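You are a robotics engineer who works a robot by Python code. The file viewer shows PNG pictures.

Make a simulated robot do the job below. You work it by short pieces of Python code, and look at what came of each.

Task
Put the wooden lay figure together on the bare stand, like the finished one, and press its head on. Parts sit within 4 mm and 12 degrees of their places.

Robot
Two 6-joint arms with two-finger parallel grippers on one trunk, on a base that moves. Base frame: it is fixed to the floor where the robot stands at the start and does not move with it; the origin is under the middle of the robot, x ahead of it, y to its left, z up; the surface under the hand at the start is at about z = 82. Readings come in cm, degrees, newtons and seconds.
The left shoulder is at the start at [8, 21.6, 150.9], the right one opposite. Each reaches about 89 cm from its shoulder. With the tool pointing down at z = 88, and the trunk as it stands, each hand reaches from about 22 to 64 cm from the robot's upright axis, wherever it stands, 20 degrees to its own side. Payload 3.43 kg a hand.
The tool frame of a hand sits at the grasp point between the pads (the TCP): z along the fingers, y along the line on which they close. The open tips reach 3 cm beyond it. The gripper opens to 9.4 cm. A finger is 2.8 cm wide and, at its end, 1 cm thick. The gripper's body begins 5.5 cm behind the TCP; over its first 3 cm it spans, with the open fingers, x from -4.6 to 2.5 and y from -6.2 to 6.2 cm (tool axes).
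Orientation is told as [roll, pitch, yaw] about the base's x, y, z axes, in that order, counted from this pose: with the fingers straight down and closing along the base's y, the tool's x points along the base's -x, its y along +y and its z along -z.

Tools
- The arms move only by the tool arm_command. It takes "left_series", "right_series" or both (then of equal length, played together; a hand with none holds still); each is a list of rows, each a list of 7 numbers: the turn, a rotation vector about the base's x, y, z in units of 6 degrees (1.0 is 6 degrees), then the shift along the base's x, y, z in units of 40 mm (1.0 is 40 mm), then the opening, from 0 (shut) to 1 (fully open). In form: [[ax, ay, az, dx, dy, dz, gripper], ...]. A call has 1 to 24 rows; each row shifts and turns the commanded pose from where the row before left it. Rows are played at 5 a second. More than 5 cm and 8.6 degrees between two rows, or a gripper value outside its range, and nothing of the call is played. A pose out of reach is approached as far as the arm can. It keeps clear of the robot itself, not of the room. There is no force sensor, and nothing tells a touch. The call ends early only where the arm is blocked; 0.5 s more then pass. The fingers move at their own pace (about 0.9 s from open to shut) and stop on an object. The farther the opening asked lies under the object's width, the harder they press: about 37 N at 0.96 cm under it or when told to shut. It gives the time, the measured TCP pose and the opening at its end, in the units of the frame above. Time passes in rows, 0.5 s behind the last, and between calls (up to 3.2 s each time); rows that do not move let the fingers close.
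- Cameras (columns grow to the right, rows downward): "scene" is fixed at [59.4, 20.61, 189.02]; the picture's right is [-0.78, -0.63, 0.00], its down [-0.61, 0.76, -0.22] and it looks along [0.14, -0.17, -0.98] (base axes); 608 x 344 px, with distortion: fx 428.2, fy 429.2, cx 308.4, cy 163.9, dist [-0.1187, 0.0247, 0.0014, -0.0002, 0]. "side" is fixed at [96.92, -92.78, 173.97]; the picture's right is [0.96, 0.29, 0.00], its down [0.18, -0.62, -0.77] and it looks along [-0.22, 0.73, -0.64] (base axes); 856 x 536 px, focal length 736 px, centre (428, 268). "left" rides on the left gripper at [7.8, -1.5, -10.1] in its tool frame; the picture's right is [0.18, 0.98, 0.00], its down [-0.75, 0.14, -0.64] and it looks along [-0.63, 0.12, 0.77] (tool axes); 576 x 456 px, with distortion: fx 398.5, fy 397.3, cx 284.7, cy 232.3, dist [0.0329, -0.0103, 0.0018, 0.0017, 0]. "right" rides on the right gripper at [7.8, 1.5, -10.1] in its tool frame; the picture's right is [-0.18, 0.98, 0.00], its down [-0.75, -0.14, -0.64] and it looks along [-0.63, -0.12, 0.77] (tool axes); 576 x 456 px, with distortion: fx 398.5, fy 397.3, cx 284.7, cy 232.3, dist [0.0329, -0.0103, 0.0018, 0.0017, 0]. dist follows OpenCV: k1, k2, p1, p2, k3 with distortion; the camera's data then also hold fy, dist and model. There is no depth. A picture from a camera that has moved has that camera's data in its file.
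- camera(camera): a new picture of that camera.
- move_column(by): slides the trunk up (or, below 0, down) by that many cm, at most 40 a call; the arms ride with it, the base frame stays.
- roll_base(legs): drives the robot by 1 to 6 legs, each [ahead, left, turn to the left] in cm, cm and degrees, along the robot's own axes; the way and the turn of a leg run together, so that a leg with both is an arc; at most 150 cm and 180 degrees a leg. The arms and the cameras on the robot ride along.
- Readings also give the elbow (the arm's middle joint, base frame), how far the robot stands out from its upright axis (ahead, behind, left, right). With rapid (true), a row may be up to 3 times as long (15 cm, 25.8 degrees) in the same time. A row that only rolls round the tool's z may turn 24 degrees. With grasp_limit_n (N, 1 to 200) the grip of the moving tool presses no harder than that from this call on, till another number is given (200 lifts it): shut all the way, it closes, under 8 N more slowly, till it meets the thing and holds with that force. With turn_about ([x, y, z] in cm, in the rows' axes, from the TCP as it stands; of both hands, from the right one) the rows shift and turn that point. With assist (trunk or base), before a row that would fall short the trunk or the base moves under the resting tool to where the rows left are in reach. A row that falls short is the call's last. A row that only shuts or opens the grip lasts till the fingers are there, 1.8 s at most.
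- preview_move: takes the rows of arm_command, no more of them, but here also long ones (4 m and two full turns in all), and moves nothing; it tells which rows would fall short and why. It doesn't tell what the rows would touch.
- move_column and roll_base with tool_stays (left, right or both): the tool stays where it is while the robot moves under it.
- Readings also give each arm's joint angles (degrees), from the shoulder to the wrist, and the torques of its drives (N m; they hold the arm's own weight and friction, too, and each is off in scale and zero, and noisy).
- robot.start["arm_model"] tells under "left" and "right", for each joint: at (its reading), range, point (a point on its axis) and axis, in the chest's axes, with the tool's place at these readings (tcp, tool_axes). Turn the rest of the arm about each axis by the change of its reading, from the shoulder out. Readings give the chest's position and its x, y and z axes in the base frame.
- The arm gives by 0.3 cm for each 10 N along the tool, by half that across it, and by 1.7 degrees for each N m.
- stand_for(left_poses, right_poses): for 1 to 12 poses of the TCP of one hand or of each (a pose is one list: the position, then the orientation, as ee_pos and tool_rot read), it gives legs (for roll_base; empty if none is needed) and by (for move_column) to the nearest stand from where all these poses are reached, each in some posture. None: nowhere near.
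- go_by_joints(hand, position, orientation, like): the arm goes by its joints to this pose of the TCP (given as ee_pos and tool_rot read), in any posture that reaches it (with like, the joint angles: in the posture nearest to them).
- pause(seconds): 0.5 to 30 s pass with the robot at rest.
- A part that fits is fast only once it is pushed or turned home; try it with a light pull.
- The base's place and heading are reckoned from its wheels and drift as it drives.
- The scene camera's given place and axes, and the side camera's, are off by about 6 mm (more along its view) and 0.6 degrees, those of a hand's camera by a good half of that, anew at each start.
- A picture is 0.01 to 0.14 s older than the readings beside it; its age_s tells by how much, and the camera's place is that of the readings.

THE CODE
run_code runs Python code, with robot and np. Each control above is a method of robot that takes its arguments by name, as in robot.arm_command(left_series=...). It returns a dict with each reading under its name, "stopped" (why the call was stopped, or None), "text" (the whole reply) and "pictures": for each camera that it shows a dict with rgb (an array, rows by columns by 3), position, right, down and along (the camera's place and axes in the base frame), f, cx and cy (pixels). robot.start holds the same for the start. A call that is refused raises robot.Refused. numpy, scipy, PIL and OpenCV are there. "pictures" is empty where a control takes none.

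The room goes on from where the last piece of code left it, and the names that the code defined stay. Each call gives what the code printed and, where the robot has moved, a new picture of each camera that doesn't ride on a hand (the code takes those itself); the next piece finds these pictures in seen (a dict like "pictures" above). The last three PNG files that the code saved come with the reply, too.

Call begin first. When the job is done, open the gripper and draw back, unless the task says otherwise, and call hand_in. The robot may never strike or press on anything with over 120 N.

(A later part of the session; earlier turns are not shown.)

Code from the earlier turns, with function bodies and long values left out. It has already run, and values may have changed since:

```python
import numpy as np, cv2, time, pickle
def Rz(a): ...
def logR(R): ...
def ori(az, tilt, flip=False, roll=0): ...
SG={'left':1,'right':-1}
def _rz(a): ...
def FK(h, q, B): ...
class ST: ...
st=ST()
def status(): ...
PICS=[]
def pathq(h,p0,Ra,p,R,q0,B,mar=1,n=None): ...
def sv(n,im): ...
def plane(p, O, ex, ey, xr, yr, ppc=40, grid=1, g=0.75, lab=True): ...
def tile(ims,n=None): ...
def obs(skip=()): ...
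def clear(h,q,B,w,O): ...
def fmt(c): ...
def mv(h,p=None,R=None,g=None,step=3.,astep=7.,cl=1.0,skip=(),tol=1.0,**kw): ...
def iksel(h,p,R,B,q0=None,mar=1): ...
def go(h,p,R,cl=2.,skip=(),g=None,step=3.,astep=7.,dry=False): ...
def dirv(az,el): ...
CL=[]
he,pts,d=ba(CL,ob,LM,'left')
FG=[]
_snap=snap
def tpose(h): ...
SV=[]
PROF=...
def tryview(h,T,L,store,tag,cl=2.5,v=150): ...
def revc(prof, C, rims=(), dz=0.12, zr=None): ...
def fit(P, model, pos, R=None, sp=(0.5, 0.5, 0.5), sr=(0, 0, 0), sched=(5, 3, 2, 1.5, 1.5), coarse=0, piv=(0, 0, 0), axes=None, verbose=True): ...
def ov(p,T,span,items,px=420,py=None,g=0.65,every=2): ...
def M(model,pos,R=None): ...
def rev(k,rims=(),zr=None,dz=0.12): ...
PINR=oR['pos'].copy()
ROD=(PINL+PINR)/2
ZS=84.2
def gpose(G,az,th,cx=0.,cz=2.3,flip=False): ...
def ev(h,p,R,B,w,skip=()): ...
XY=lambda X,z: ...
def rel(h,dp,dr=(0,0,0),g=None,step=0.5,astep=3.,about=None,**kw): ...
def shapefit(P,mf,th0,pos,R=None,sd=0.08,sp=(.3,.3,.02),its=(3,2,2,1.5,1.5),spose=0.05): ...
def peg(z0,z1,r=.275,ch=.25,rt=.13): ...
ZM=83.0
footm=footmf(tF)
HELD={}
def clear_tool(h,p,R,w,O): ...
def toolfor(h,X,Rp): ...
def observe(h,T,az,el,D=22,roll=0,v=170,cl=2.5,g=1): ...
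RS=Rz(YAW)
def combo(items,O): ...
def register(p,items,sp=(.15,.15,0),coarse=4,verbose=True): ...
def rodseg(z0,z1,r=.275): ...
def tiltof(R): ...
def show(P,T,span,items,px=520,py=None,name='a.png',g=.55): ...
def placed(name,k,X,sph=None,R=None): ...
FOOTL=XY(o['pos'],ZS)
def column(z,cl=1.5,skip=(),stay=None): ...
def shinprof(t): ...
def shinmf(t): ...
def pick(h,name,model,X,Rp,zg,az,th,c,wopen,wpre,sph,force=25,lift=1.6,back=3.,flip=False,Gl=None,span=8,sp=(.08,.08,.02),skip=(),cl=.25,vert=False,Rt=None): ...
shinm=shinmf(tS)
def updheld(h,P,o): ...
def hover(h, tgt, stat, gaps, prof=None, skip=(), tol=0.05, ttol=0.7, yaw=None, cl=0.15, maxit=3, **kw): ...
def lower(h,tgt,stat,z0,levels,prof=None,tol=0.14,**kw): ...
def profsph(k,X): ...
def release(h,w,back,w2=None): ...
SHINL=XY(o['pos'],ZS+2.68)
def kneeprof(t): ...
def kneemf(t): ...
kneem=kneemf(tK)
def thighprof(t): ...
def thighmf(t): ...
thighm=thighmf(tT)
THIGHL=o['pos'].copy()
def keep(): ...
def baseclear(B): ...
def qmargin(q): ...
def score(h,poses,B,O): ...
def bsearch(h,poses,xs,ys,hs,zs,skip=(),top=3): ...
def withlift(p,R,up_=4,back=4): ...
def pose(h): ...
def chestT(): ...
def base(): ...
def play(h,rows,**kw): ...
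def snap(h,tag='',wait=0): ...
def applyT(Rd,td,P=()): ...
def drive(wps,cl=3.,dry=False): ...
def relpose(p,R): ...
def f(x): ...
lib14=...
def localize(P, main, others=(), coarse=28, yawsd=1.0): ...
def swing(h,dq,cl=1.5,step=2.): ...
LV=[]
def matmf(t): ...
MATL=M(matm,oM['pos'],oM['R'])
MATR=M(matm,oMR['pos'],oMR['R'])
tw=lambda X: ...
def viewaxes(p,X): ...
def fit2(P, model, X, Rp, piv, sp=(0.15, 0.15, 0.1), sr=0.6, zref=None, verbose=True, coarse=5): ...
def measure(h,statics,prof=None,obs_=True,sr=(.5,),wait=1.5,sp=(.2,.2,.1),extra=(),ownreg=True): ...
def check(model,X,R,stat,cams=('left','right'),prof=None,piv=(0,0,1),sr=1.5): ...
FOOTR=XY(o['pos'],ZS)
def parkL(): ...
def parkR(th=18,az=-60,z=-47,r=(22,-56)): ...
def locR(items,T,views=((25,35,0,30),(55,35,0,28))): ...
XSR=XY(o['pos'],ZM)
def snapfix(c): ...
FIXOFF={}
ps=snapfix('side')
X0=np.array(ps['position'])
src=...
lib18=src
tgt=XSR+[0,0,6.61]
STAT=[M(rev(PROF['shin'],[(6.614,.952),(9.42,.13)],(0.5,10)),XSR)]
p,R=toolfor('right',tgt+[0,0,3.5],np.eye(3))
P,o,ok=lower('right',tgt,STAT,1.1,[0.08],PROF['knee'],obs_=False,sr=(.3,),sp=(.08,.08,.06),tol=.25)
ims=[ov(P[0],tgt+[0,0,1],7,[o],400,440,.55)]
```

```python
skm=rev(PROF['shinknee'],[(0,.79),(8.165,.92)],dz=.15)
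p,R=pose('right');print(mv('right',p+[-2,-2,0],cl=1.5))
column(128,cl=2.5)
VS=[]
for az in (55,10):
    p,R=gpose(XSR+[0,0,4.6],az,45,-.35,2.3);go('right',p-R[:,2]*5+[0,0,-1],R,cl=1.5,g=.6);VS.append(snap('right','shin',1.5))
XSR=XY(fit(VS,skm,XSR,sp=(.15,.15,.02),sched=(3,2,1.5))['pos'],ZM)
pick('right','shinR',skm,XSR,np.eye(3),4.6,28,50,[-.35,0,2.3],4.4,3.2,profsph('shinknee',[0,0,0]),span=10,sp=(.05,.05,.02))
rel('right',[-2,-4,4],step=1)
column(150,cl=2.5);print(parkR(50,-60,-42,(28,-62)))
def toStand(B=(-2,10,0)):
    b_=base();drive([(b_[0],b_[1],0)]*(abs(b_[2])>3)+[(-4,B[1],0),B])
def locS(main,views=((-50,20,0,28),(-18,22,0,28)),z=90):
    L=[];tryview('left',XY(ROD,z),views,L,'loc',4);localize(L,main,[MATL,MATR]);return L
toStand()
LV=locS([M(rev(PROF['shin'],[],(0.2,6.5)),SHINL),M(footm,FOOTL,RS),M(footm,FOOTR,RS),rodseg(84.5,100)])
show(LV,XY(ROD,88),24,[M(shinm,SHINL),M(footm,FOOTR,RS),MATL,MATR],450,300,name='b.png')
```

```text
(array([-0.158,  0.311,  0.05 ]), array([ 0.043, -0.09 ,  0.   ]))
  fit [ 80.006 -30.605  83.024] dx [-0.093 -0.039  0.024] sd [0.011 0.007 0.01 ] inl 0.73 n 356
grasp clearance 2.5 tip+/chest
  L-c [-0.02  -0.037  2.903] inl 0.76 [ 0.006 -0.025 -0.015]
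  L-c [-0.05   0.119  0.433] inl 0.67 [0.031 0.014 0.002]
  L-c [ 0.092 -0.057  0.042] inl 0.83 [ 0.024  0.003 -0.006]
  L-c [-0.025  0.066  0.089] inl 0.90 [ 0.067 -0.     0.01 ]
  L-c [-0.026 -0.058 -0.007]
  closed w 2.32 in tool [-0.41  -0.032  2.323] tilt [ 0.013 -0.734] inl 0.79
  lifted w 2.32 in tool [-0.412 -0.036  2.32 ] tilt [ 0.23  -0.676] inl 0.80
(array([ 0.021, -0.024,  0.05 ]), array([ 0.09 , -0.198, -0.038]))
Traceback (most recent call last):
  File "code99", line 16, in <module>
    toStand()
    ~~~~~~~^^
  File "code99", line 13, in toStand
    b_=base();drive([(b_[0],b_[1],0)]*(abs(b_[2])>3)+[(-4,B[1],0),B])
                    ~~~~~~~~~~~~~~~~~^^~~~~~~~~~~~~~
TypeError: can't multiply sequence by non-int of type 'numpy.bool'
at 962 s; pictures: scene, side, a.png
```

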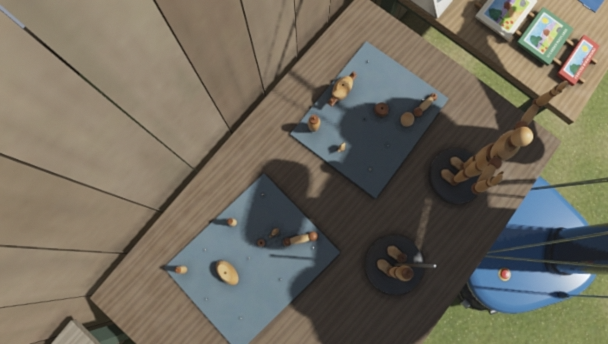

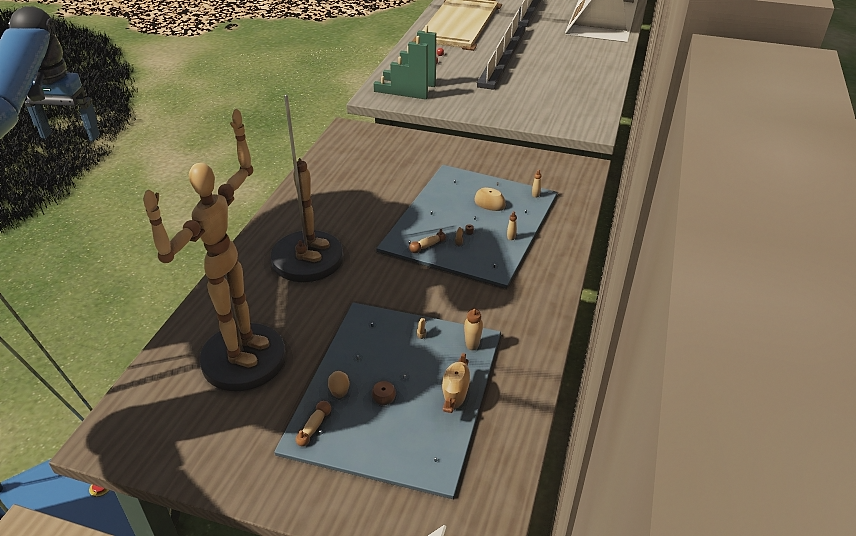

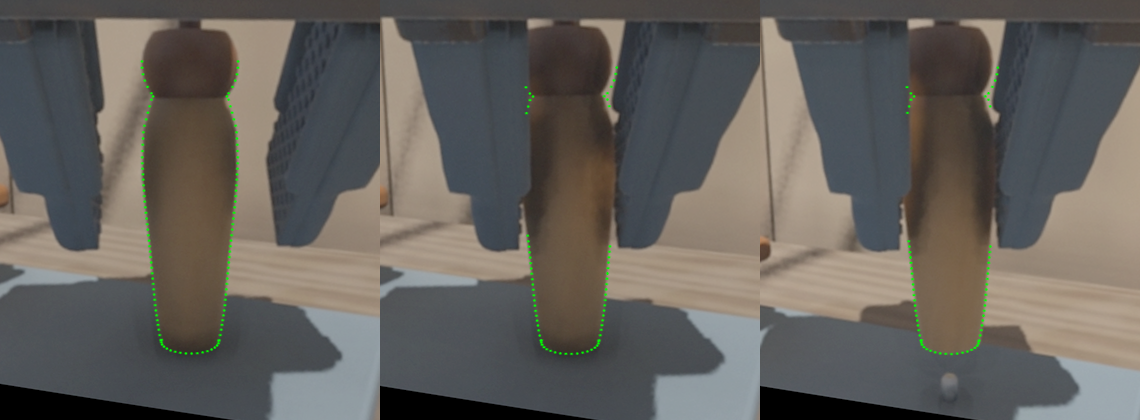

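```python
lib14=lib14.replace("Rp,sp=(.06,.06,.02),sr=(1,1,0),piv=Gl,verbose=False)","Rp,sp=(.06,.02,.02),sr=(0,0,1),axes=viewaxes(a1,X+G),piv=Gl,verbose=False)").replace("abs(L[1]-c[1])<0.05 and","abs(L[1]-c[1])<0.075 and").replace("rel(h,u*0.3);rel(h,d-u*0.3)","rel(h,u*0.3);rel(h,d*.55-u*0.3)");exec(lib14)
ah=[p for p in PICS if p['tag']=='held'][-2];H=HELD['right'];Gt=H['pos']+H['R']@H['piv'];H['R']=ah['R'].T.copy();H['pos']=Gt-H['R']@H['piv']
def toStand(B=(-2,10,0)):
    b_=base();drive(([(b_[0],b_[1],0)] if abs(b_[2])>3 else [])+[(-4,B[1],0),B])
def locS(main,views=((-50,20,0,28),(-18,22,0,28)),z=90):
    L=[];tryview('left',XY(ROD,z),views,L,'loc',4);localize(L,main,[MATL,MATR]);return L
toStand()
MAINS=[M(rev(PROF['shin'],[],(0.2,6.5)),SHINL),M(footm,FOOTL,RS),M(footm,FOOTR,RS),rodseg(84.5,100)]
LV=locS(MAINS)
tgt=XY(FOOTR,ZS+2.68);STAT=[M(footm,FOOTR,RS),rodseg(84.4,96)]
p,R=toolfor('right',tgt+[0,0,1.9],Rz(62-28))
print(go('right',p-dirv(62,0)*3+[-2,0,.5],R,cl=2,step=2,astep=5))
print(observe('left',XY(PINR,90),-28,10,23,cl=2))
print(mv('right',p+[0,-0.4,0],R,cl=0.3,step=.8))
P,o=hover('right',tgt,STAT,[1.5],PROF['shinknee'],sr=(.5,))
show(P,tgt+[0,0,3.4],7.5,[o]+STAT,400,660)
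```

```text
drive clearance (np.float64(6.771982623779618), 'base', 'legs')
base [ -1.887   8.679   0.184 149.62 ] []
  coarse [ 0.322 -0.157] inl 0.69 n 467
  coarse [ 0.443 -0.163] inl 0.81 n 478
  tri z err 0.07551906192109925
  yaw -0.1432146635702446 inl 0.56 n 701
drift [-0.046 -0.437  0.   ] yaw -0.12176272315497677 inl 0.62 sd [0.009 0.007 0.035]
(array([0.041, 0.103, 0.03 ]), array([-0.145,  0.147,  0.074]))
(array([-0.071,  0.14 ,  0.251]), array([-0.185, -0.087,  0.059]))
(array([0.01 , 0.026, 0.06 ]), array([ 0.119, -0.211, -0.056]))
  reg right [ 0.067 -0.043  0.   ] sd [0.008 0.013 0.   ] inl 0.65 n 95
  reg left [0.01 0.01 0.  ] sd [0.006 0.012 0.   ] inl 0.89 n 218
  view right [ 0.002 -0.009  0.082] inl 0.75 n 69
  view left [ 0.114 -0.106 -0.17 ] inl 0.96 n 90
offset [-0.095 -0.479  1.953] tilt [ 0.086 -0.108] yaw err 0.0
  reg right [0.059 0.008 0.   ] sd [0.008 0.01  0.   ] inl 0.74 n 94
  reg left [0.009 0.007 0.   ] sd [0.006 0.012 0.   ] inl 0.82 n 218
  view right [-0.004 -0.006 -0.072] inl 0.81 n 69
  view left [-0.022 -0.046 -0.033] inl 0.91 n 114
offset [0.016 0.04  1.557] tilt [-0.004 -0.122] yaw err 0.0
at 997 s; pictures: scene, side, a.png
```

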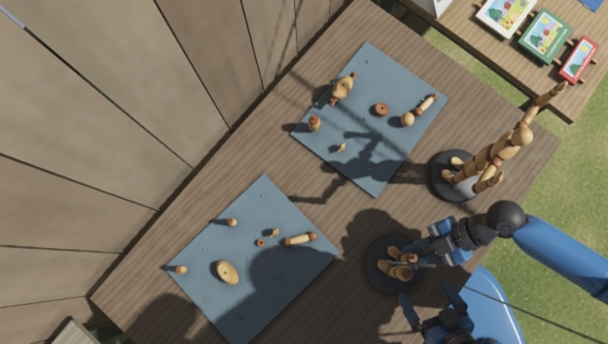

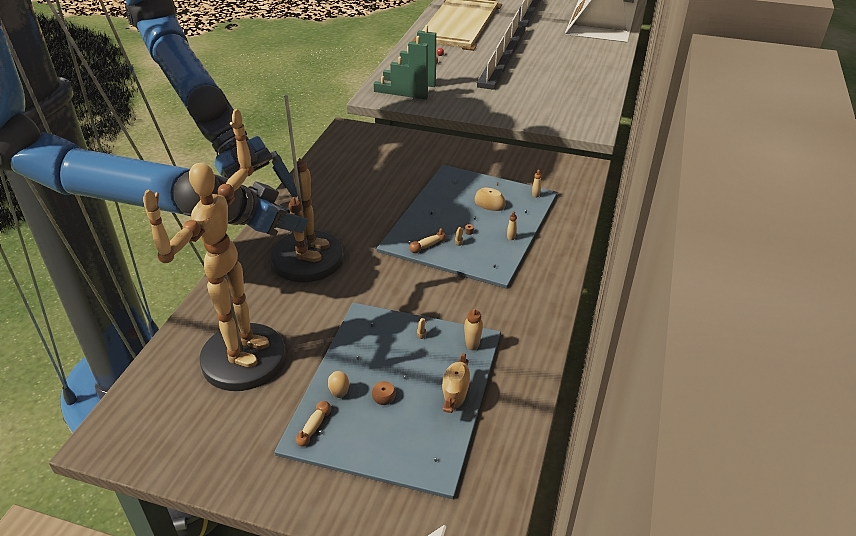

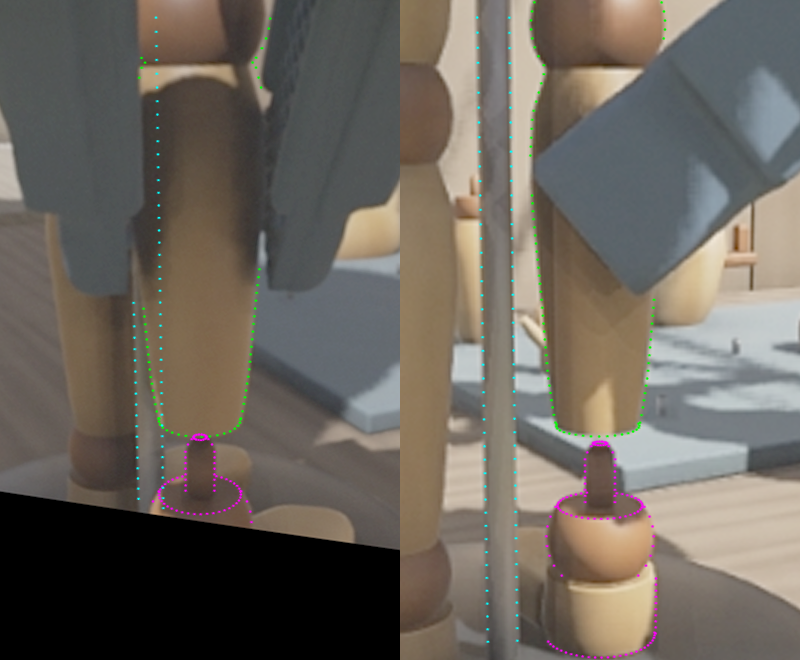

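```python
P,o,ok=lower('right',tgt,STAT,o['pos'][2]-tgt[2],[0.75,0.3,-0.05],PROF['shinknee'],ownreg=False,tol=.18)
ims=[ov(P[1],tgt+[0,0,3.4],7.5,[o],330,560,.55)]
if ok:
    release('right',3.3,[-dirv(62,0)*2.2+[0,0,.6],-dirv(50,0)*2],5.5)
    P,o=check(skm,tgt,np.eye(3),[M(footm,FOOTR,RS),rodseg(84.4,99)],prof=PROF['shinknee'],piv=(0,0,4))
    SHINR=XY(o['pos'],tgt[2]);placed('shinR','shinknee',SHINR);ims+=[ov(p,tgt+[0,0,3.4],7.5,[o],330,560,.55) for p in P]
sv('a.png',tile(ims))
oT=fit(LV[1:],thighm,[79.8,-6.6,ZM],sp=(.3,.3,.02),coarse=6);XTR=XY(oT['pos'],ZM);placed('thighR','thigh',XTR)
for az in (-15,-5):
    p,R=gpose(XTR+[0,0,4.6],az,50,-.35,2.3);print(az,fmt(min(clear_tool('right',p,R,5,obs(['thighR'])))),bsearch('right',withlift(p,R,5,5),(-2,),range(8,22,2),(0,),(122,126,130,134,138)))
```

```text
reg left [ 0.008 -0.031  0.   ] sd [0.007 0.013 0.   ] inl 0.85 n 192
  view right [-0.     0.025  0.044] inl 0.83 n 70
  view left [0.013 0.006 0.1  ] inl 0.88 n 130
level 0.75 offset [0.081 0.031 0.798] tilt [ 0.107 -0.15 ] slip [0.014 0.004 0.004]
  reg left [0.011 0.004 0.   ] sd [0.007 0.014 0.   ] inl 0.86 n 179
  view right [0.004 0.034 0.07 ] inl 0.83 n 70
  view left [ 0.023  0.017 -0.103] inl 0.80 n 132
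level 0.3 offset [ 0.052 -0.042  0.364] tilt [-0.05  -0.077] slip [ 0.037  0.003 -0.009]
  reg left [ 0.012 -0.006  0.   ] sd [0.007 0.014 0.   ] inl 0.86 n 157
  view right [0.007 0.01  0.101] inl 0.73 n 70
  view left [-0.025 -0.029  0.064] inl 0.92 n 133
level -0.05 offset [ 0.029 -0.02  -0.032] tilt [ 0.042 -0.071] slip [-0.024 -0.003  0.018]
  reg left [ 0.009 -0.021  0.   ] sd [0.007 0.015 0.   ] inl 0.90 n 160
  reg right [ 0.068 -0.032  0.   ] sd [0.01  0.014 0.   ] inl 0.68 n 91
  view left [ 0.008  0.032 -0.103] inl 0.86 n 166
  view right [ 0.019  0.029 -0.092] inl 0.90 n 150
placed offset [ 0.014 -0.025 -0.031] tilt [-0.131 -0.027]
  fit [80.23  -6.846 83.009] dx [ 0.43  -0.246  0.009] sd [0.177 0.07  0.019] inl 0.65 n 176
-15 2.0 tip-/chest [(np.float64(8.65), (-2, 10, 0, 126), np.float64(4.9), 38), (np.float64(8.37), (-2, 12, 0, 126), np.float64(4.6), 39), (np.float64(8.27), (-2, 10, 0, 122), np.float64(4.5), 43)]
-5 2.0 tip-/chest [(np.float64(8.87), (-2, 16, 0, 126), np.float64(5.1), 42), (np.float64(8.56), (-2, 18, 0, 130), np.float64(4.8), 34), (np.float64(8.55), (-2, 20, 0, 130), np.float64(4.8), 34)]
at 1012 s; pictures: scene, side, a.png
```

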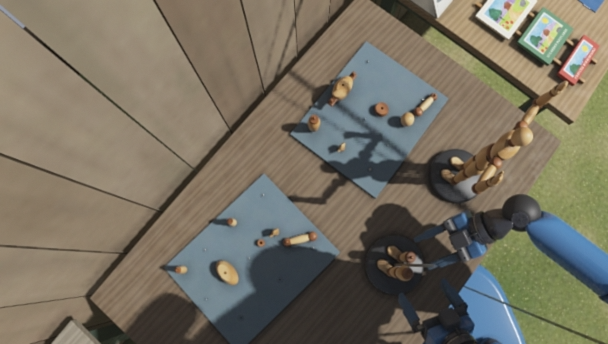

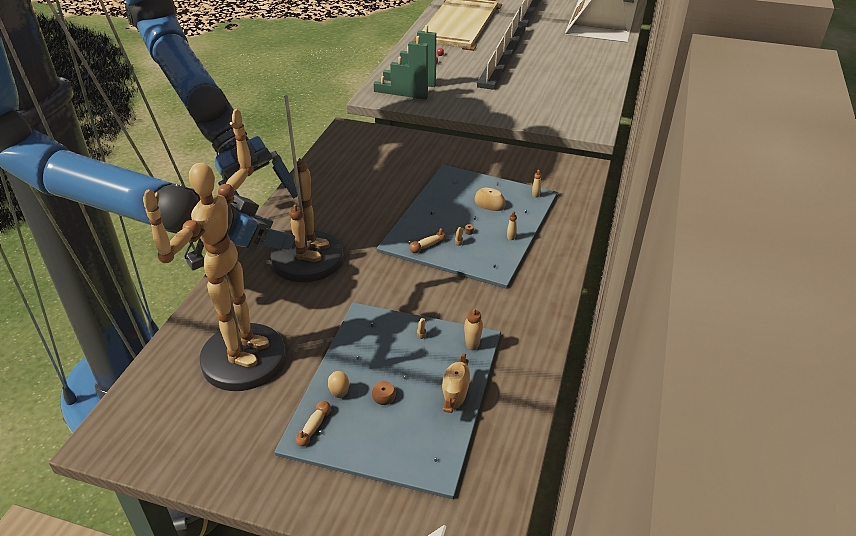

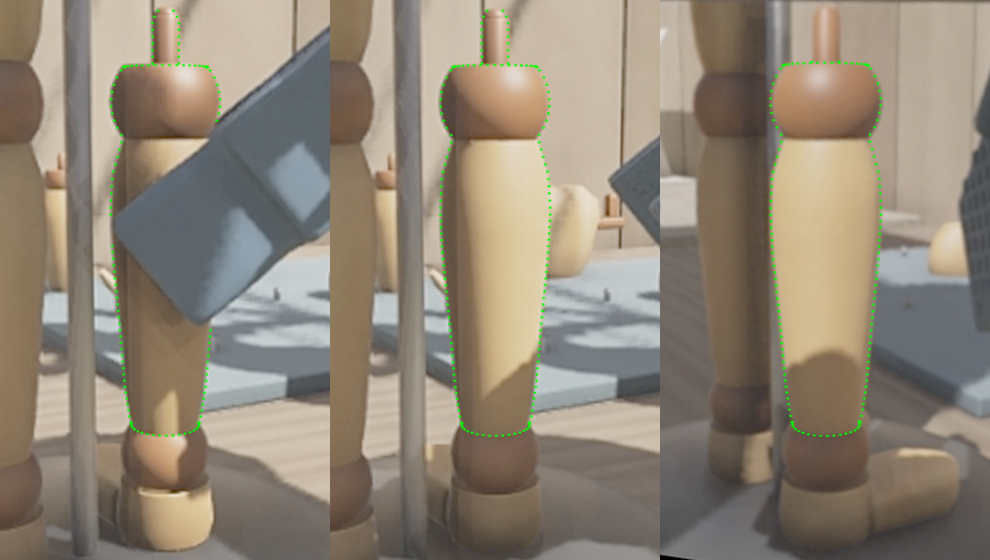

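```python
print(parkL())
def pathclear(h,wps,B,q0,w,O=None):
    O=obs() if O is None else O;p0,Ra=FK(h,q0,B)[:2];c=(99,)
    for p,R in wps:
        Q=pathq(h,p0,Ra,np.array(p,float),R,q0,B,1)
        if Q is None: return (-9,'no','path')
        c=min(c,min(clear(h,q,B,w,O) for q in Q));q0=Q[-1];p0,Ra=FK(h,q0,B)[:2]
    return c
out=[]
for zc in (126,130,134,138):
  B=base();B[3]=zc
  for y0 in (-7,-5,-3):
    for z0 in (93,96,99):
      for th in (50,62):
        q0=iksel('right',[33,y0,z0],ori(10,th),B)
        if q0 is None: continue
        c=pathclear('right',[([52,y0+1,z0],ori(0,th)),([66,-4,z0],ori(-10,50)),([74,-5.5,93],ori(-15,50))],B,q0,4.)
        out.append((round(c[0],1),zc,y0,z0,th,c[1:]))
print(sorted(out,reverse=True)[:6])
```

```text
(array([-0.291, -0.231,  0.03 ]), array([-0.017, -0.099, -0.121]))
[(np.float64(2.9), 134, -5, 93, 62, ('tip+', np.str_('thighR'))), (np.float64(2.9), 134, -7, 93, 62, ('tip+', np.str_('thighR'))), (np.float64(2.9), 130, -5, 93, 62, ('tip+', np.str_('thighR'))), (np.float64(2.9), 130, -7, 93, 62, ('tip+', np.str_('thighR'))), (np.float64(2.6), 138, -5, 93, 62, ('fore', np.str_('fig'))), (np.float64(2.6), 138, -5, 93, 50, ('fore', np.str_('fig')))]
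at 1019 s; pictures: scene, side
```

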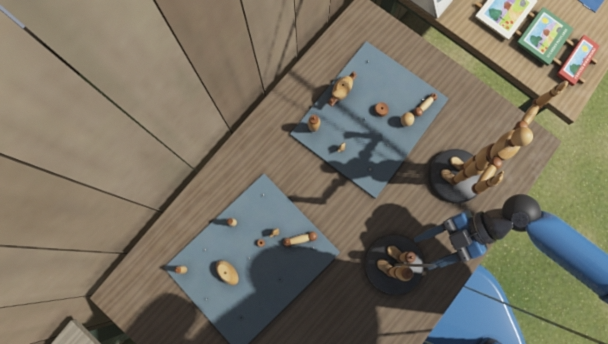

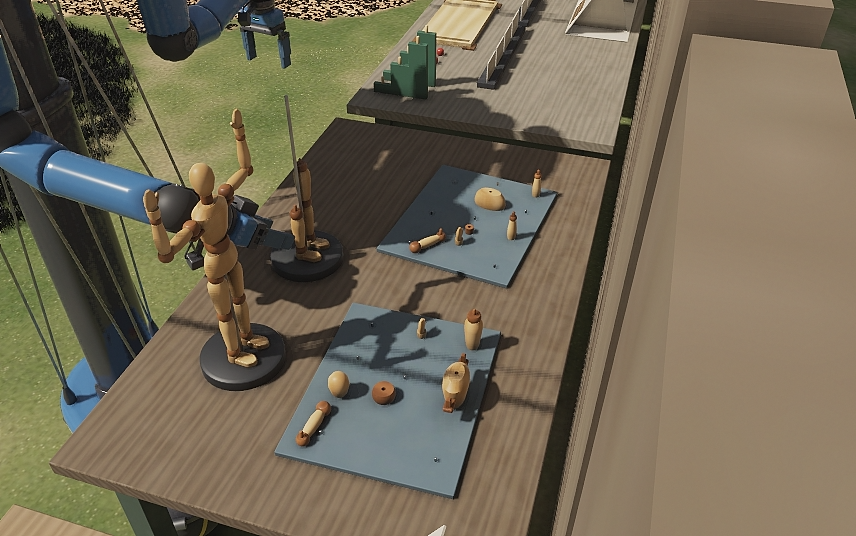

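```python
print(go('right',[33,-6,93],ori(10,62),cl=2.5,g=.45,step=2))
column(130,stay='right')
WG=[([52,-5,93],ori(0,62)),([66,-4,93],ori(-10,52))]
for p,R in WG: print(mv('right',p,R,cl=2.5,step=1.5))
VS=[]
for az,bk in ((-32,6),(-8,6)):
    p,R=gpose(XTR+[0,0,4.6],az,47,-.35,2.3)
    try: go('right',p-R[:,2]*bk+[0,0,-1],R,cl=2.5,g=.62,step=1.5);VS.append(snap('right','thigh',1.5))
    except RuntimeError as e: print(e)
o=fit(VS,thighm,XTR,sp=(.4,.4,.02),sched=(8,5,3,2,1.5));XTR=XY(o['pos'],ZM);placed('thighR','thigh',XTR)
show(VS,XTR+[0,0,4.4],6,[o],300,500);status()
```

```text
(array([-0.072, -0.094,  0.08 ]), array([ 0.029,  0.107, -0.227]))
(array([ 0.163, -0.007, -0.11 ]), array([ 0.188, -0.001,  0.038]))
(array([-0.107, -0.225,  0.06 ]), array([-0.277, -0.154, -0.231]))
  fit [79.825 -6.667 82.993] dx [-0.405  0.179 -0.007] sd [0.018 0.009 0.012] inl 0.64 n 349
left [11.12 62.11 77.88] [-0.1  0.  79.3] w 9.39 q [  83.4   -4.6    0.   109.7    0.  -105.    -3.5]
right [74.46 -7.59 91.97] [  0.  -46.9  -9.4] w 5.85 q [ -9.1  31.4   0.   74.  -14.9 -60.7  19.9]
base [ -1.879   9.021   0.306 130.19 ] [-1.09, 8.39, -0.4] t 1040.9
at 1041 s; pictures: scene, side, a.png
```

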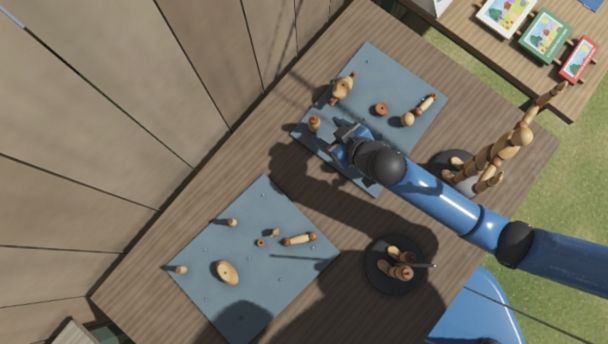

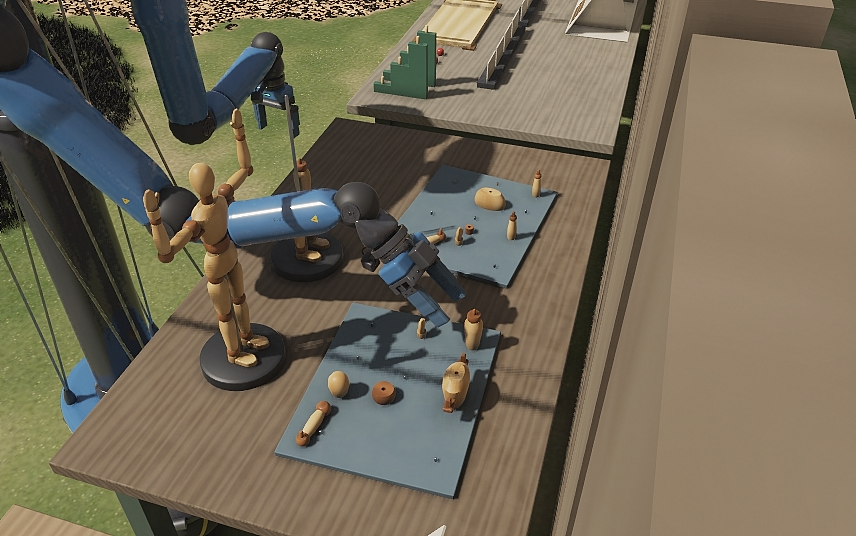

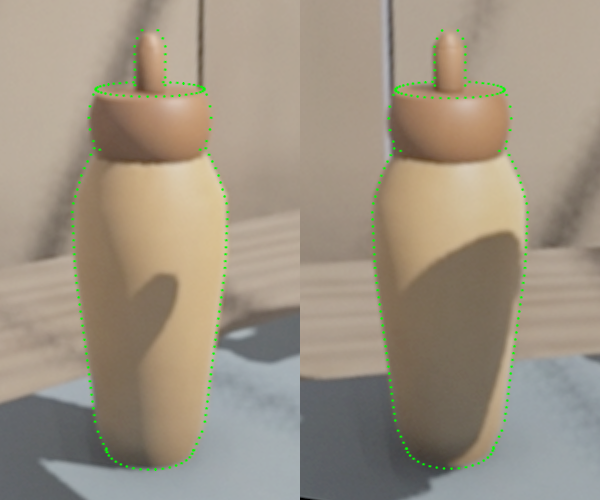

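```python
pick('right','thighR',thighm,XTR,np.eye(3),4.6,-17,50,[-.35,0,2.3],5.0,3.7,profsph('thigh',[0,0,0]),span=10,sp=(.06,.06,.02))
p,R=pose('right');print(mv('right',p+[-1,1,4.5],cl=.8,step=1))
for p,R in [([66,-3.5,95],ori(-10,52)),([52,-5,94],ori(0,58)),([33,-6,94],ori(10,58))]: print(mv('right',p,R,cl=2.0,step=1.5))
column(149,stay='right')
KNEER=SHINR+[0,0,6.615];tgt=KNEER+[0,0,1.55];topm=rev([(z-6.61,r) for z,r in PROF['shin'][3:8]]+PROF['knee']+peg(1.55,2.81,.288),[(1.55,.92),(2.81,.13)]);STAT=[M(topm,KNEER),rodseg(90,104)]
p,R=toolfor('right',tgt+[0,0,1.95],Rz(60+17))
print(go('right',p-dirv(55,0)*3+[-2,0,.3],R,cl=2,step=2,astep=5))
print(observe('left',XY(PINR,98.5),-28,8,23,cl=2))
print(mv('right',p+[0,-0.5,0],R,cl=0.3,step=.8))
P,o=hover('right',tgt,STAT,[1.55],PROF['thigh'],sr=(.5,),cl=.1)
show(P,tgt+[0,0,3.4],7.5,[o]+STAT,400,660,name='b.png')
```

```text
grasp clearance 2.1 tip-/chest
  L-c [-0.172 -0.021  3.036] inl 0.78 [ 0.085  0.036 -0.001]
  L-c [ 0.036 -0.04   0.617] inl 0.65 [ 0.091 -0.001  0.007]
  L-c [0.027 0.015 0.021] inl 0.76 [0.085 0.041 0.005]
  closed w 2.86 in tool [-0.353  0.03   2.34 ] tilt [-0.389  0.147] inl 0.74
  lifted w 2.86 in tool [-0.375  0.02   2.321] tilt [-0.573  0.202] inl 0.74
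(array([ 0.056, -0.094,  0.11 ]), array([-0. ,  0. ,  0.1]))
(array([-0.138,  0.005,  0.12 ]), array([-0.216, -0.166,  0.148]))
(array([-0.047, -0.01 , -0.16 ]), array([ 0.105, -0.2  , -0.046]))
(array([0.014, 0.157, 0.   ]), array([-0.105,  0.286, -0.   ]))
(array([-0.075,  0.097,  0.012]), array([ 0.149,  0.099, -0.08 ]))
(array([-0.079, -0.114, -0.145]), array([0.105, 0.076, 0.311]))
(array([ 0.067, -0.031,  0.032]), array([-0.166, -0.238, -0.217]))
  reg right [ 0.077 -0.148  0.   ] sd [0.008 0.012 0.   ] inl 0.79 n 87
  reg left [-0.001 -0.096  0.   ] sd [0.005 0.013 0.   ] inl 0.88 n 275
  view right [-0.02   0.095  0.164] inl 0.65 n 109
  view left [ 0.012 -0.026  0.185] inl 0.91 n 119
offset [ 0.009 -0.631  1.818] tilt [ 0.042 -0.147] yaw err 0.0
  reg right [ 0.077 -0.094  0.   ] sd [0.008 0.013 0.   ] inl 0.84 n 76
  reg left [ 0.   -0.11  0.  ] sd [0.005 0.012 0.   ] inl 0.91 n 276
  view right [-0.01   0.001 -0.157] inl 0.69 n 106
  view left [ 0.031 -0.036 -0.098] inl 0.83 n 123
offset [ 0.031 -0.029  1.642] tilt [-0.067 -0.21 ] yaw err 0.0
at 1087 s; pictures: scene, side, a.png, b.png
```

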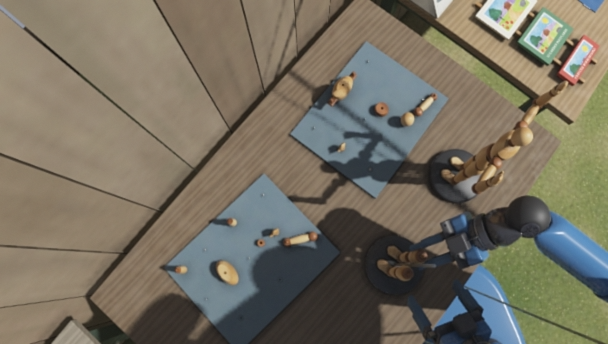

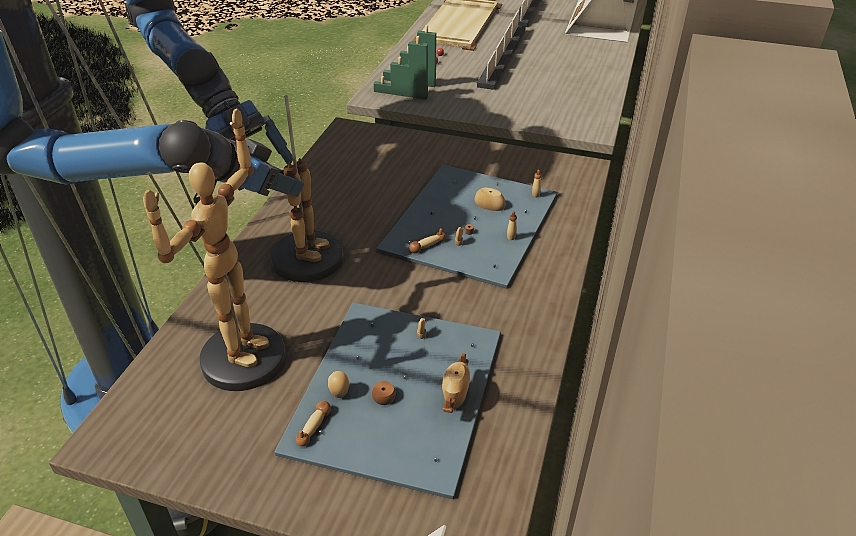

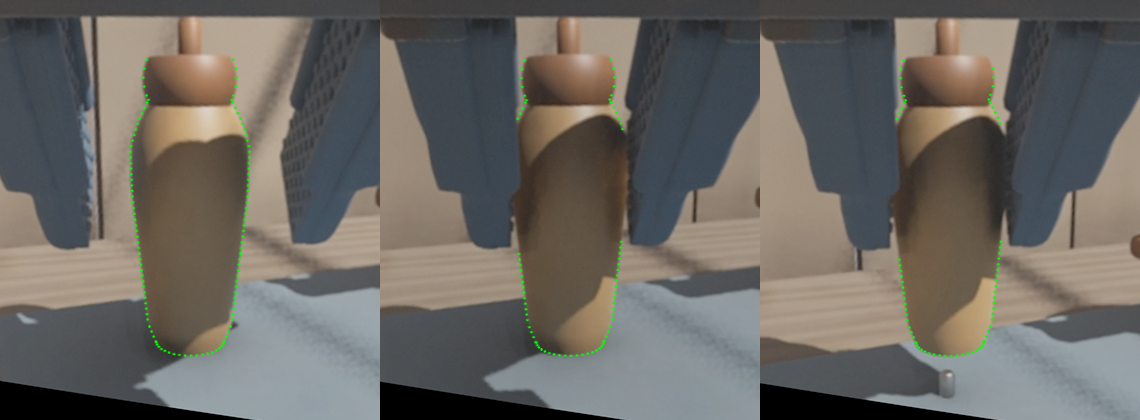

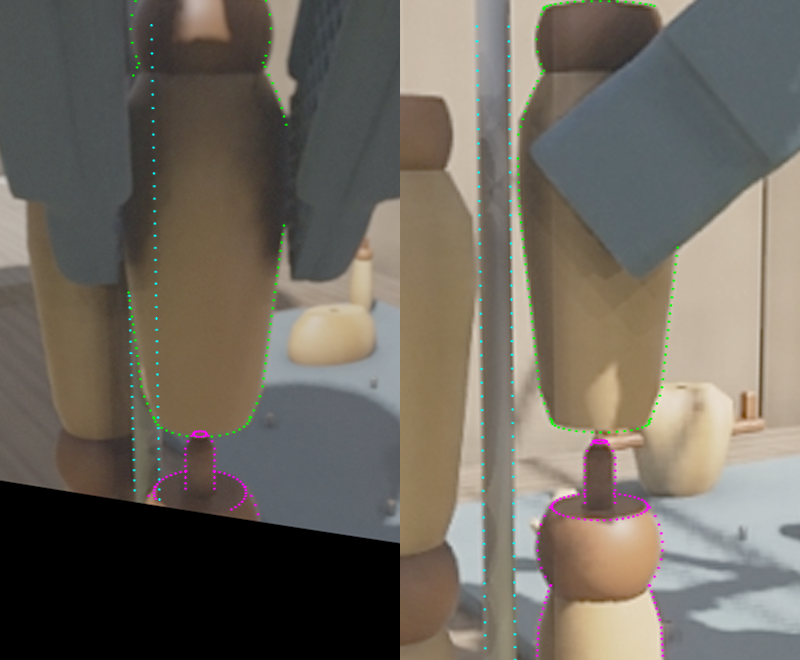

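```python
P,o,ok=lower('right',tgt,STAT,o['pos'][2]-tgt[2],[0.8,0.3,-0.05],PROF['thigh'],ownreg=False,tol=.2)
if ok:
    release('right',3.9,[-dirv(60,0)*2.2+[0,0,.3],-dirv(40,0)*2.5],6)
    P,o=check(thighm,tgt,np.eye(3),[rodseg(90,106)],prof=PROF['thigh'],piv=(0,0,5))
    THIGHR=XY(o['pos'],tgt[2]);placed('thighR','thigh',THIGHR)
    print(go('right',[29,-3,103],ori(30,45),cl=2.5,g=1))
    print(observe('left',XY(ROD,102),-25,8,21));print(observe('right',XY(ROD,102),40,8,24))
    P=[snap('left','hips',1.5),snap('right','hips')]
    hipm=rev(PROF['thigh'],[(7.616,1.035)],(5.5,9))
    for p in P: register(p,[rodseg(97,106)])
    oL=fit2(P,hipm,THIGHL,np.eye(3),(0,0,8),sr=.01);oR=fit2(P,hipm,THIGHR,np.eye(3),(0,0,8),sr=.01)
    print('hips rel rod',oL['pos']-ROD,oR['pos']-ROD)
    show(P,XY(ROD,101),9,[oL,oR,rodseg(97,106)],500,420)
```

```text
reg left [ 0.003 -0.113  0.   ] sd [0.005 0.015 0.   ] inl 0.88 n 248
  view right [-0.009  0.005 -0.189] inl 0.80 n 76
  view left [-0.027  0.096  0.066] inl 0.93 n 129
level 0.8 offset [ 0.072 -0.038  0.803] tilt [-0.064 -0.39 ] slip [ 0.016 -0.006  0.057]
  reg left [ 0.002 -0.119  0.   ] sd [0.005 0.014 0.   ] inl 0.92 n 228
  view right [-0.004  0.011 -0.161] inl 0.80 n 76
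  view left [-0.006  0.146  0.009] inl 0.87 n 130
level 0.3 offset [ 0.069 -0.017  0.339] tilt [-0.117 -0.336] slip [ 0.051 -0.007  0.054]
  reg left [ 0.005 -0.097  0.   ] sd [0.005 0.02  0.   ] inl 0.94 n 204
  view right [ 0.005  0.    -0.055] inl 0.72 n 75
  view left [ 0.012  0.108 -0.058] inl 0.92 n 132
level -0.05 offset [ 0.044 -0.078  0.032] tilt [ 0.002 -0.331] slip [ 0.048 -0.007  0.021]
  reg left [0.009 0.026 0.   ] sd [0.007 0.148 0.   ] inl 0.96 n 119
  reg right [0.114 0.001 0.   ] sd [0.012 0.15  0.   ] inl 0.69 n 49
  view left [ 0.02  -0.057 -0.211] inl 0.79 n 161
  view right [ 0.001 -0.041  0.245] inl 0.87 n 153
placed offset [-0.04  -0.022  0.049] tilt [-0.059  0.339]
(array([-0.011,  0.026, -0.14 ]), array([-0.089,  0.295,  0.055]))
(array([-0.031, -0.181, -0.096]), array([-0.061,  0.092, -0.341]))
Traceback (most recent call last):
  File "code105", line 8, in <module>
    print(observe('left',XY(ROD,102),-25,8,21));print(observe('right',XY(ROD,102),40,8,24))
                                                      ~~~~~~~^^^^^^^^^^^^^^^^^^^^^^^^^^^^^
RuntimeError: goal clearance -1.5 tip+/otherarm
at 1107 s; pictures: scene, side
```

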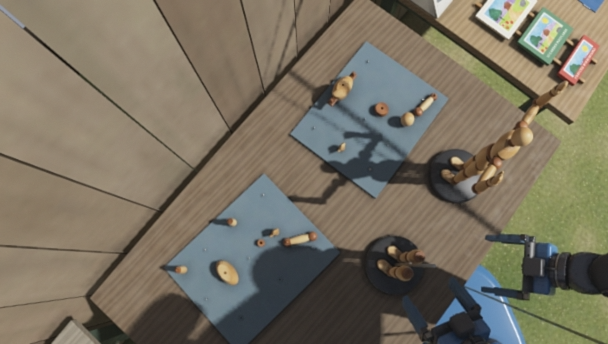

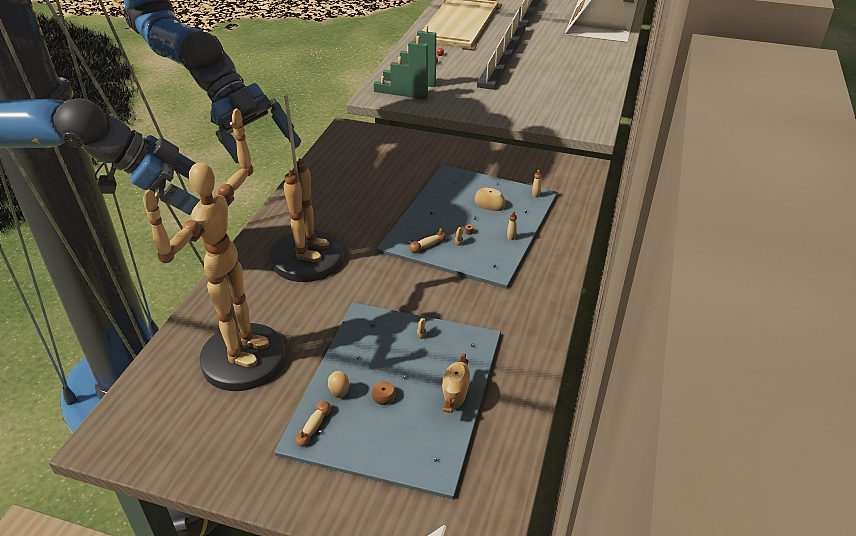

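```python
P=[snap('left','hips',1.5),snap('right','hips')]
hipm=rev(PROF['thigh'],[(7.616,1.035)],(5.5,9))
for p in P: register(p,[rodseg(97,106)])
oL=fit2(P,hipm,THIGHL,np.eye(3),(0,0,8),sr=0);oR=fit2(P,hipm,THIGHR,np.eye(3),(0,0,8),sr=0)
print('hips rel rod',oL['pos']-ROD,oR['pos']-ROD)
show(P,XY(ROD,101),9,[oL,oR,rodseg(97,106)],450,380)
XP=XY(pts['pelv'],ZM);hd=-30
print([(p['id'],(p['position']-XP).round(0)) for p in (CL[-1],CL[-4],CL[-5],FG[0])])
ims=[plane(p,XP+[0,0,z],dirv(hd,0),dirv(hd+90,0),(-4,4),(-2.5,2.5),55,.5) for p,z in((FG[0],1.6),(FG[0],3.35),(CL[-1],1.6))]
ims+=[plane(p,XP,dirv(hd,0)*sg,[0,0,1],(-4,4),(-.7,4.3),55,.5) for p,sg in((SV[4],1),([p for p in PICS if p['tag']=='pl'][-9],1),(P[1],1))]
sv('b.png',tile(ims,3))
```

```text
reg left [0.009 0.014 0.   ] sd [0.008 0.149 0.   ] inl 1.00 n 72
  reg right [ 0.061 -0.     0.   ] sd [0.015 0.15  0.   ] inl 0.87 n 54
  view left [ 0.051 -0.059  0.   ] inl 0.89 n 107
  view right [0.005 0.014 0.   ] inl 0.70 n 67
  view left [-0.014 -0.054  0.   ] inl 0.81 n 108
  view right [ 0.047 -0.068  0.   ] inl 0.60 n 106
hips rel rod [-0.047  2.036 10.001] [ 0.043 -2.141 10.029]
[(32, array([-11.,  -4.,  21.])), (29, array([-7., -0., 32.])), (28, array([ -3., -12.,  32.])), (33, array([-14.,  -3.,  25.]))]
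at 1109 s; pictures: scene, side, a.png, b.png
```

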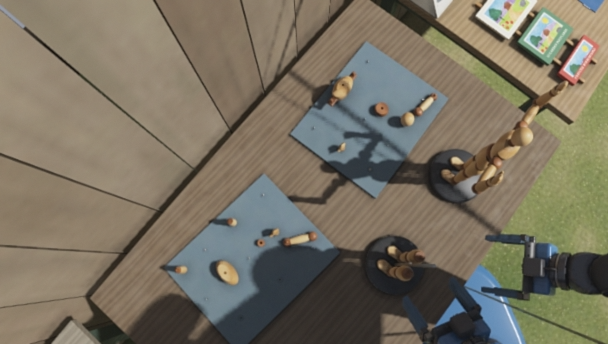

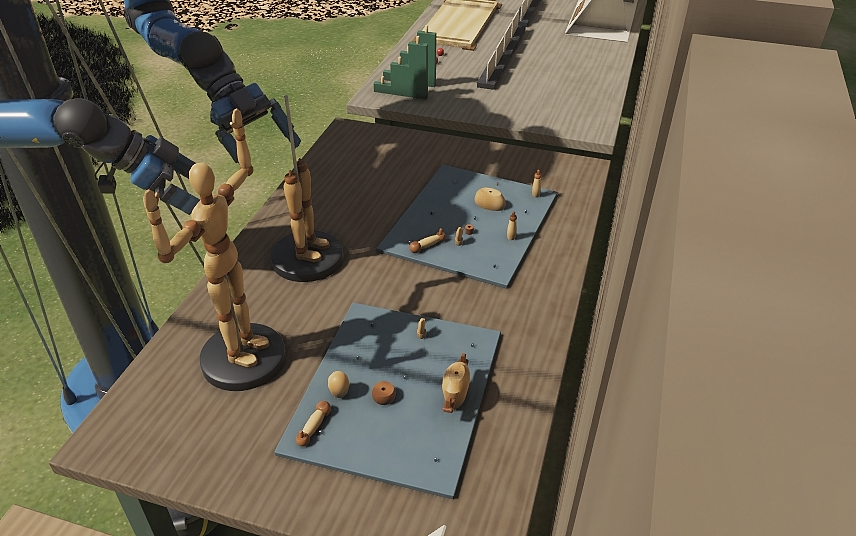

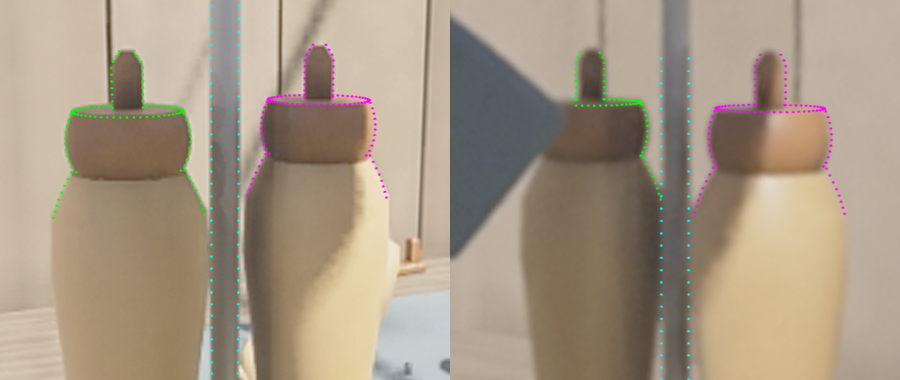

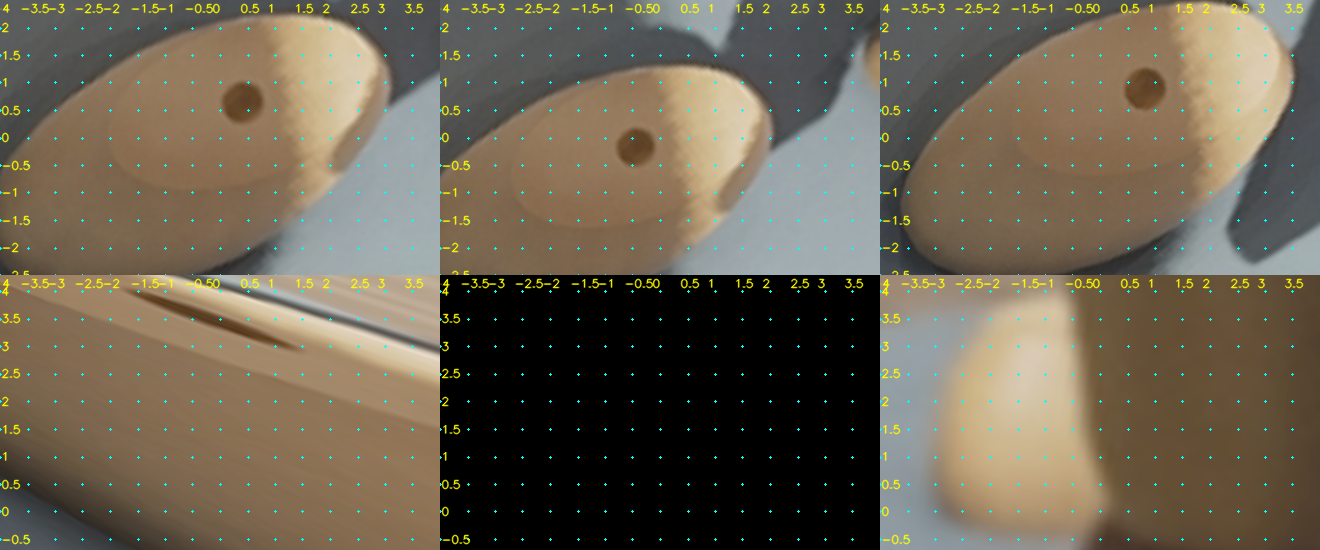

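```python
def ell(P,k,rims,yaw=0,holes=(),dz=.15,zr=None):
    # oval body: half-width (own y) = profile, half-depth (own x) = k*profile
    Sx=np.array([k,1,1.]);Ry_=_rz(yaw)
    def m(C):
        C=C@Ry_;X,T=revc(P,C/Sx,rims,dz,zr);X=X*Sx;T=T*Sx
        for z,r in holes:
            if C[2]>z+.5: f=np.linspace(0,2*np.pi,24,endpoint=False);X=np.vstack([X,np.c_[r*np.cos(f),r*np.sin(f),f*0+z]]);T=np.vstack([T,np.c_[-np.sin(f),np.cos(f),f*0]])
        return X@Ry_.T,T@Ry_.T
    return m
ZP=[0,.4,1.0,1.7,2.4,2.9]
def pelprof(t): return list(zip(ZP,t[:6]))+[(t[7],t[6])]
def pelmf(t): return ell(pelprof(t),t[8]/4,[(0,t[0]),(t[7],t[6])],t[9]*20,[(t[7],.32)])
VP=[CL[i] for i in(14,16,17,18,19,20,21)]+[SV[4],SV[0]]+[p for p in PICS if p['tag']=='shin'][:2]
t0=[2.9,3.25,3.45,3.45,3.15,2.8,2.3,3.37,2.4,0]
oP=fit(VP,pelmf(t0),XP,Rz(75),sp=(.1,.1,.02),sr=(0,0,5),sched=(8,5,3,2))
tP,XP=shapefit(VP,pelmf,t0,oP['pos'],oP['R'],sd=[.2]*7+[.05,.3,.2],its=(8,5,4,3,2,1.5))
RP=oP['R']@Rz(tP[9]*20);tP[9]=0;pelm=pelmf(tP);print(logR(RP))
sv('a.png',tile([ov(p,XP+[0,0,1.7],9,[M(pelm,XP,RP)],330,280) for p in (VP[0],VP[3],VP[4],VP[6],VP[7],VP[9])],3))
for By in (9,16):
  B=np.array([-2,By,0,150.8])
  for th,fl,cx in ((50,False,.4),(60,True,-.4),(68,True,-.4)):
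    print(By,th,fl,[(ev('left',*gpose(XY(ROD,z),-90,th,cx,2.2,fl),B,4.5) or [0])[0] for z in(119.8,104.2)])
```

```text
fit [73.382 34.925 83.016] dx [-0.015  0.001  0.016  2.048] sd [0.008 0.007 0.008 0.429] inl 0.46 n 948
shape [3.305 3.463 3.498 3.335 3.136 2.753 2.304 3.391 2.206 0.119] pos [73.355 34.898 83.025] inl 0.91
[ 0.     0.    79.429]
9 50 False [array([  -8.,   12.,    0.,  120.,   54., -110.,  -52.]), array([ -8.,   3.,   0., 101.,  49., -93., -74.])]
9 60 True [array([  -5.,    9.,    0.,  118.,   63., -104.,  124.]), array([ -5.,   2.,   0.,  97.,  60., -90., 100.])]
9 68 True [array([ -3.,   7.,   0., 115.,  70., -99., 120.]), array([ -3.,   2.,   0.,  92.,  68., -89.,  94.])]
16 50 False [array([ -19.,   14.,    0.,  117.,   48., -104.,  -47.]), array([-19.,   5.,   0.,  98.,  47., -85., -67.])]
16 60 True [array([-15.,  11.,   0., 115.,  57., -96., 128.]), array([-15.,   4.,   0.,  94.,  58., -81., 105.])]
16 68 True [array([-13.,   8.,   0., 113.,  64., -91., 124.]), array([-13.,   4.,   0.,  90.,  67., -79.,  98.])]
at 1109 s; pictures: a.png
```

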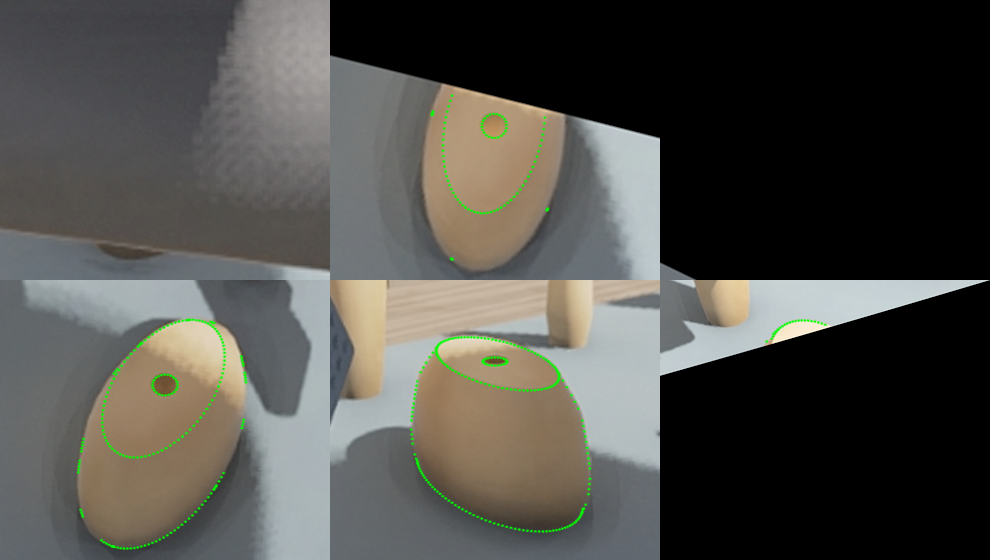

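```python
def ellsph(P,k):
    P=np.array(P);L=[]
    for z in np.arange(0.4,P[-1,0],0.5):
        r=np.interp(z,P[:,0],P[:,1]);rr=min(r*k,z+.25,P[-1,0]-z+.25)
        for f in np.linspace(0,2*np.pi,14,endpoint=False): L.append([max(r*k-rr,0)*np.cos(f),(r-rr)*np.sin(f),z,rr])
    return np.array(L)
pelsph=ellsph(pelprof(tP),.55);placed('pelvis','knee',XY(XP,ZM),pelsph,RP)
print(go('left',[56,36,108],ori(-10,40),cl=3))
column(140,stay='right')
VS=[];tryview('left',XP+[0,0,1.5],[(-10,35,0,19),(35,35,0,19),(-50,35,0,20),(0,65,-150,21)],VS,'pelv',2.5,170)
tP,XP=shapefit(VS,pelmf,tP,XP,RP,sd=[.1]*7+[.03,.1,.1],its=(4,3,2,1.5,1.5))
RP=RP@Rz(tP[9]*20);tP[9]=0;pelm=pelmf(tP);hdP=logR(RP)[2];print(hdP)
sv('b.png',tile([ov(p,XP+[0,0,1.7],9,[M(pelm,XP,RP)],300,260) for p in VS]))
pick('left','pelvis',pelm,XY(XP,ZM),RP,1.25,hdP-90,50,[.6,0,2.35],5.8,4.6,pelsph,span=9,sp=(.06,.06,.02),cl=.2,uvec=-dirv(hdP-90,0)*.6+[0,0,.8],back=4.5,force=30);
```

```text
(array([0.126, 0.349, 0.23 ]), array([ 0.302, -0.054,  0.141]))
Traceback (most recent call last):
  File "code108", line 10, in <module>
    column(140,stay='right')
    ~~~~~~^^^^^^^^^^^^^^^^^^
  File "code49", line 14, in column
    if q is None: raise RuntimeError('no ik for staying '+h)
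                  ^^^^^^^^^^^^^^^^^^^^^^^^^^^^^^^^^^^^^^^^^^
RuntimeError: no ik for staying right
at 1113 s; pictures: scene, side
```

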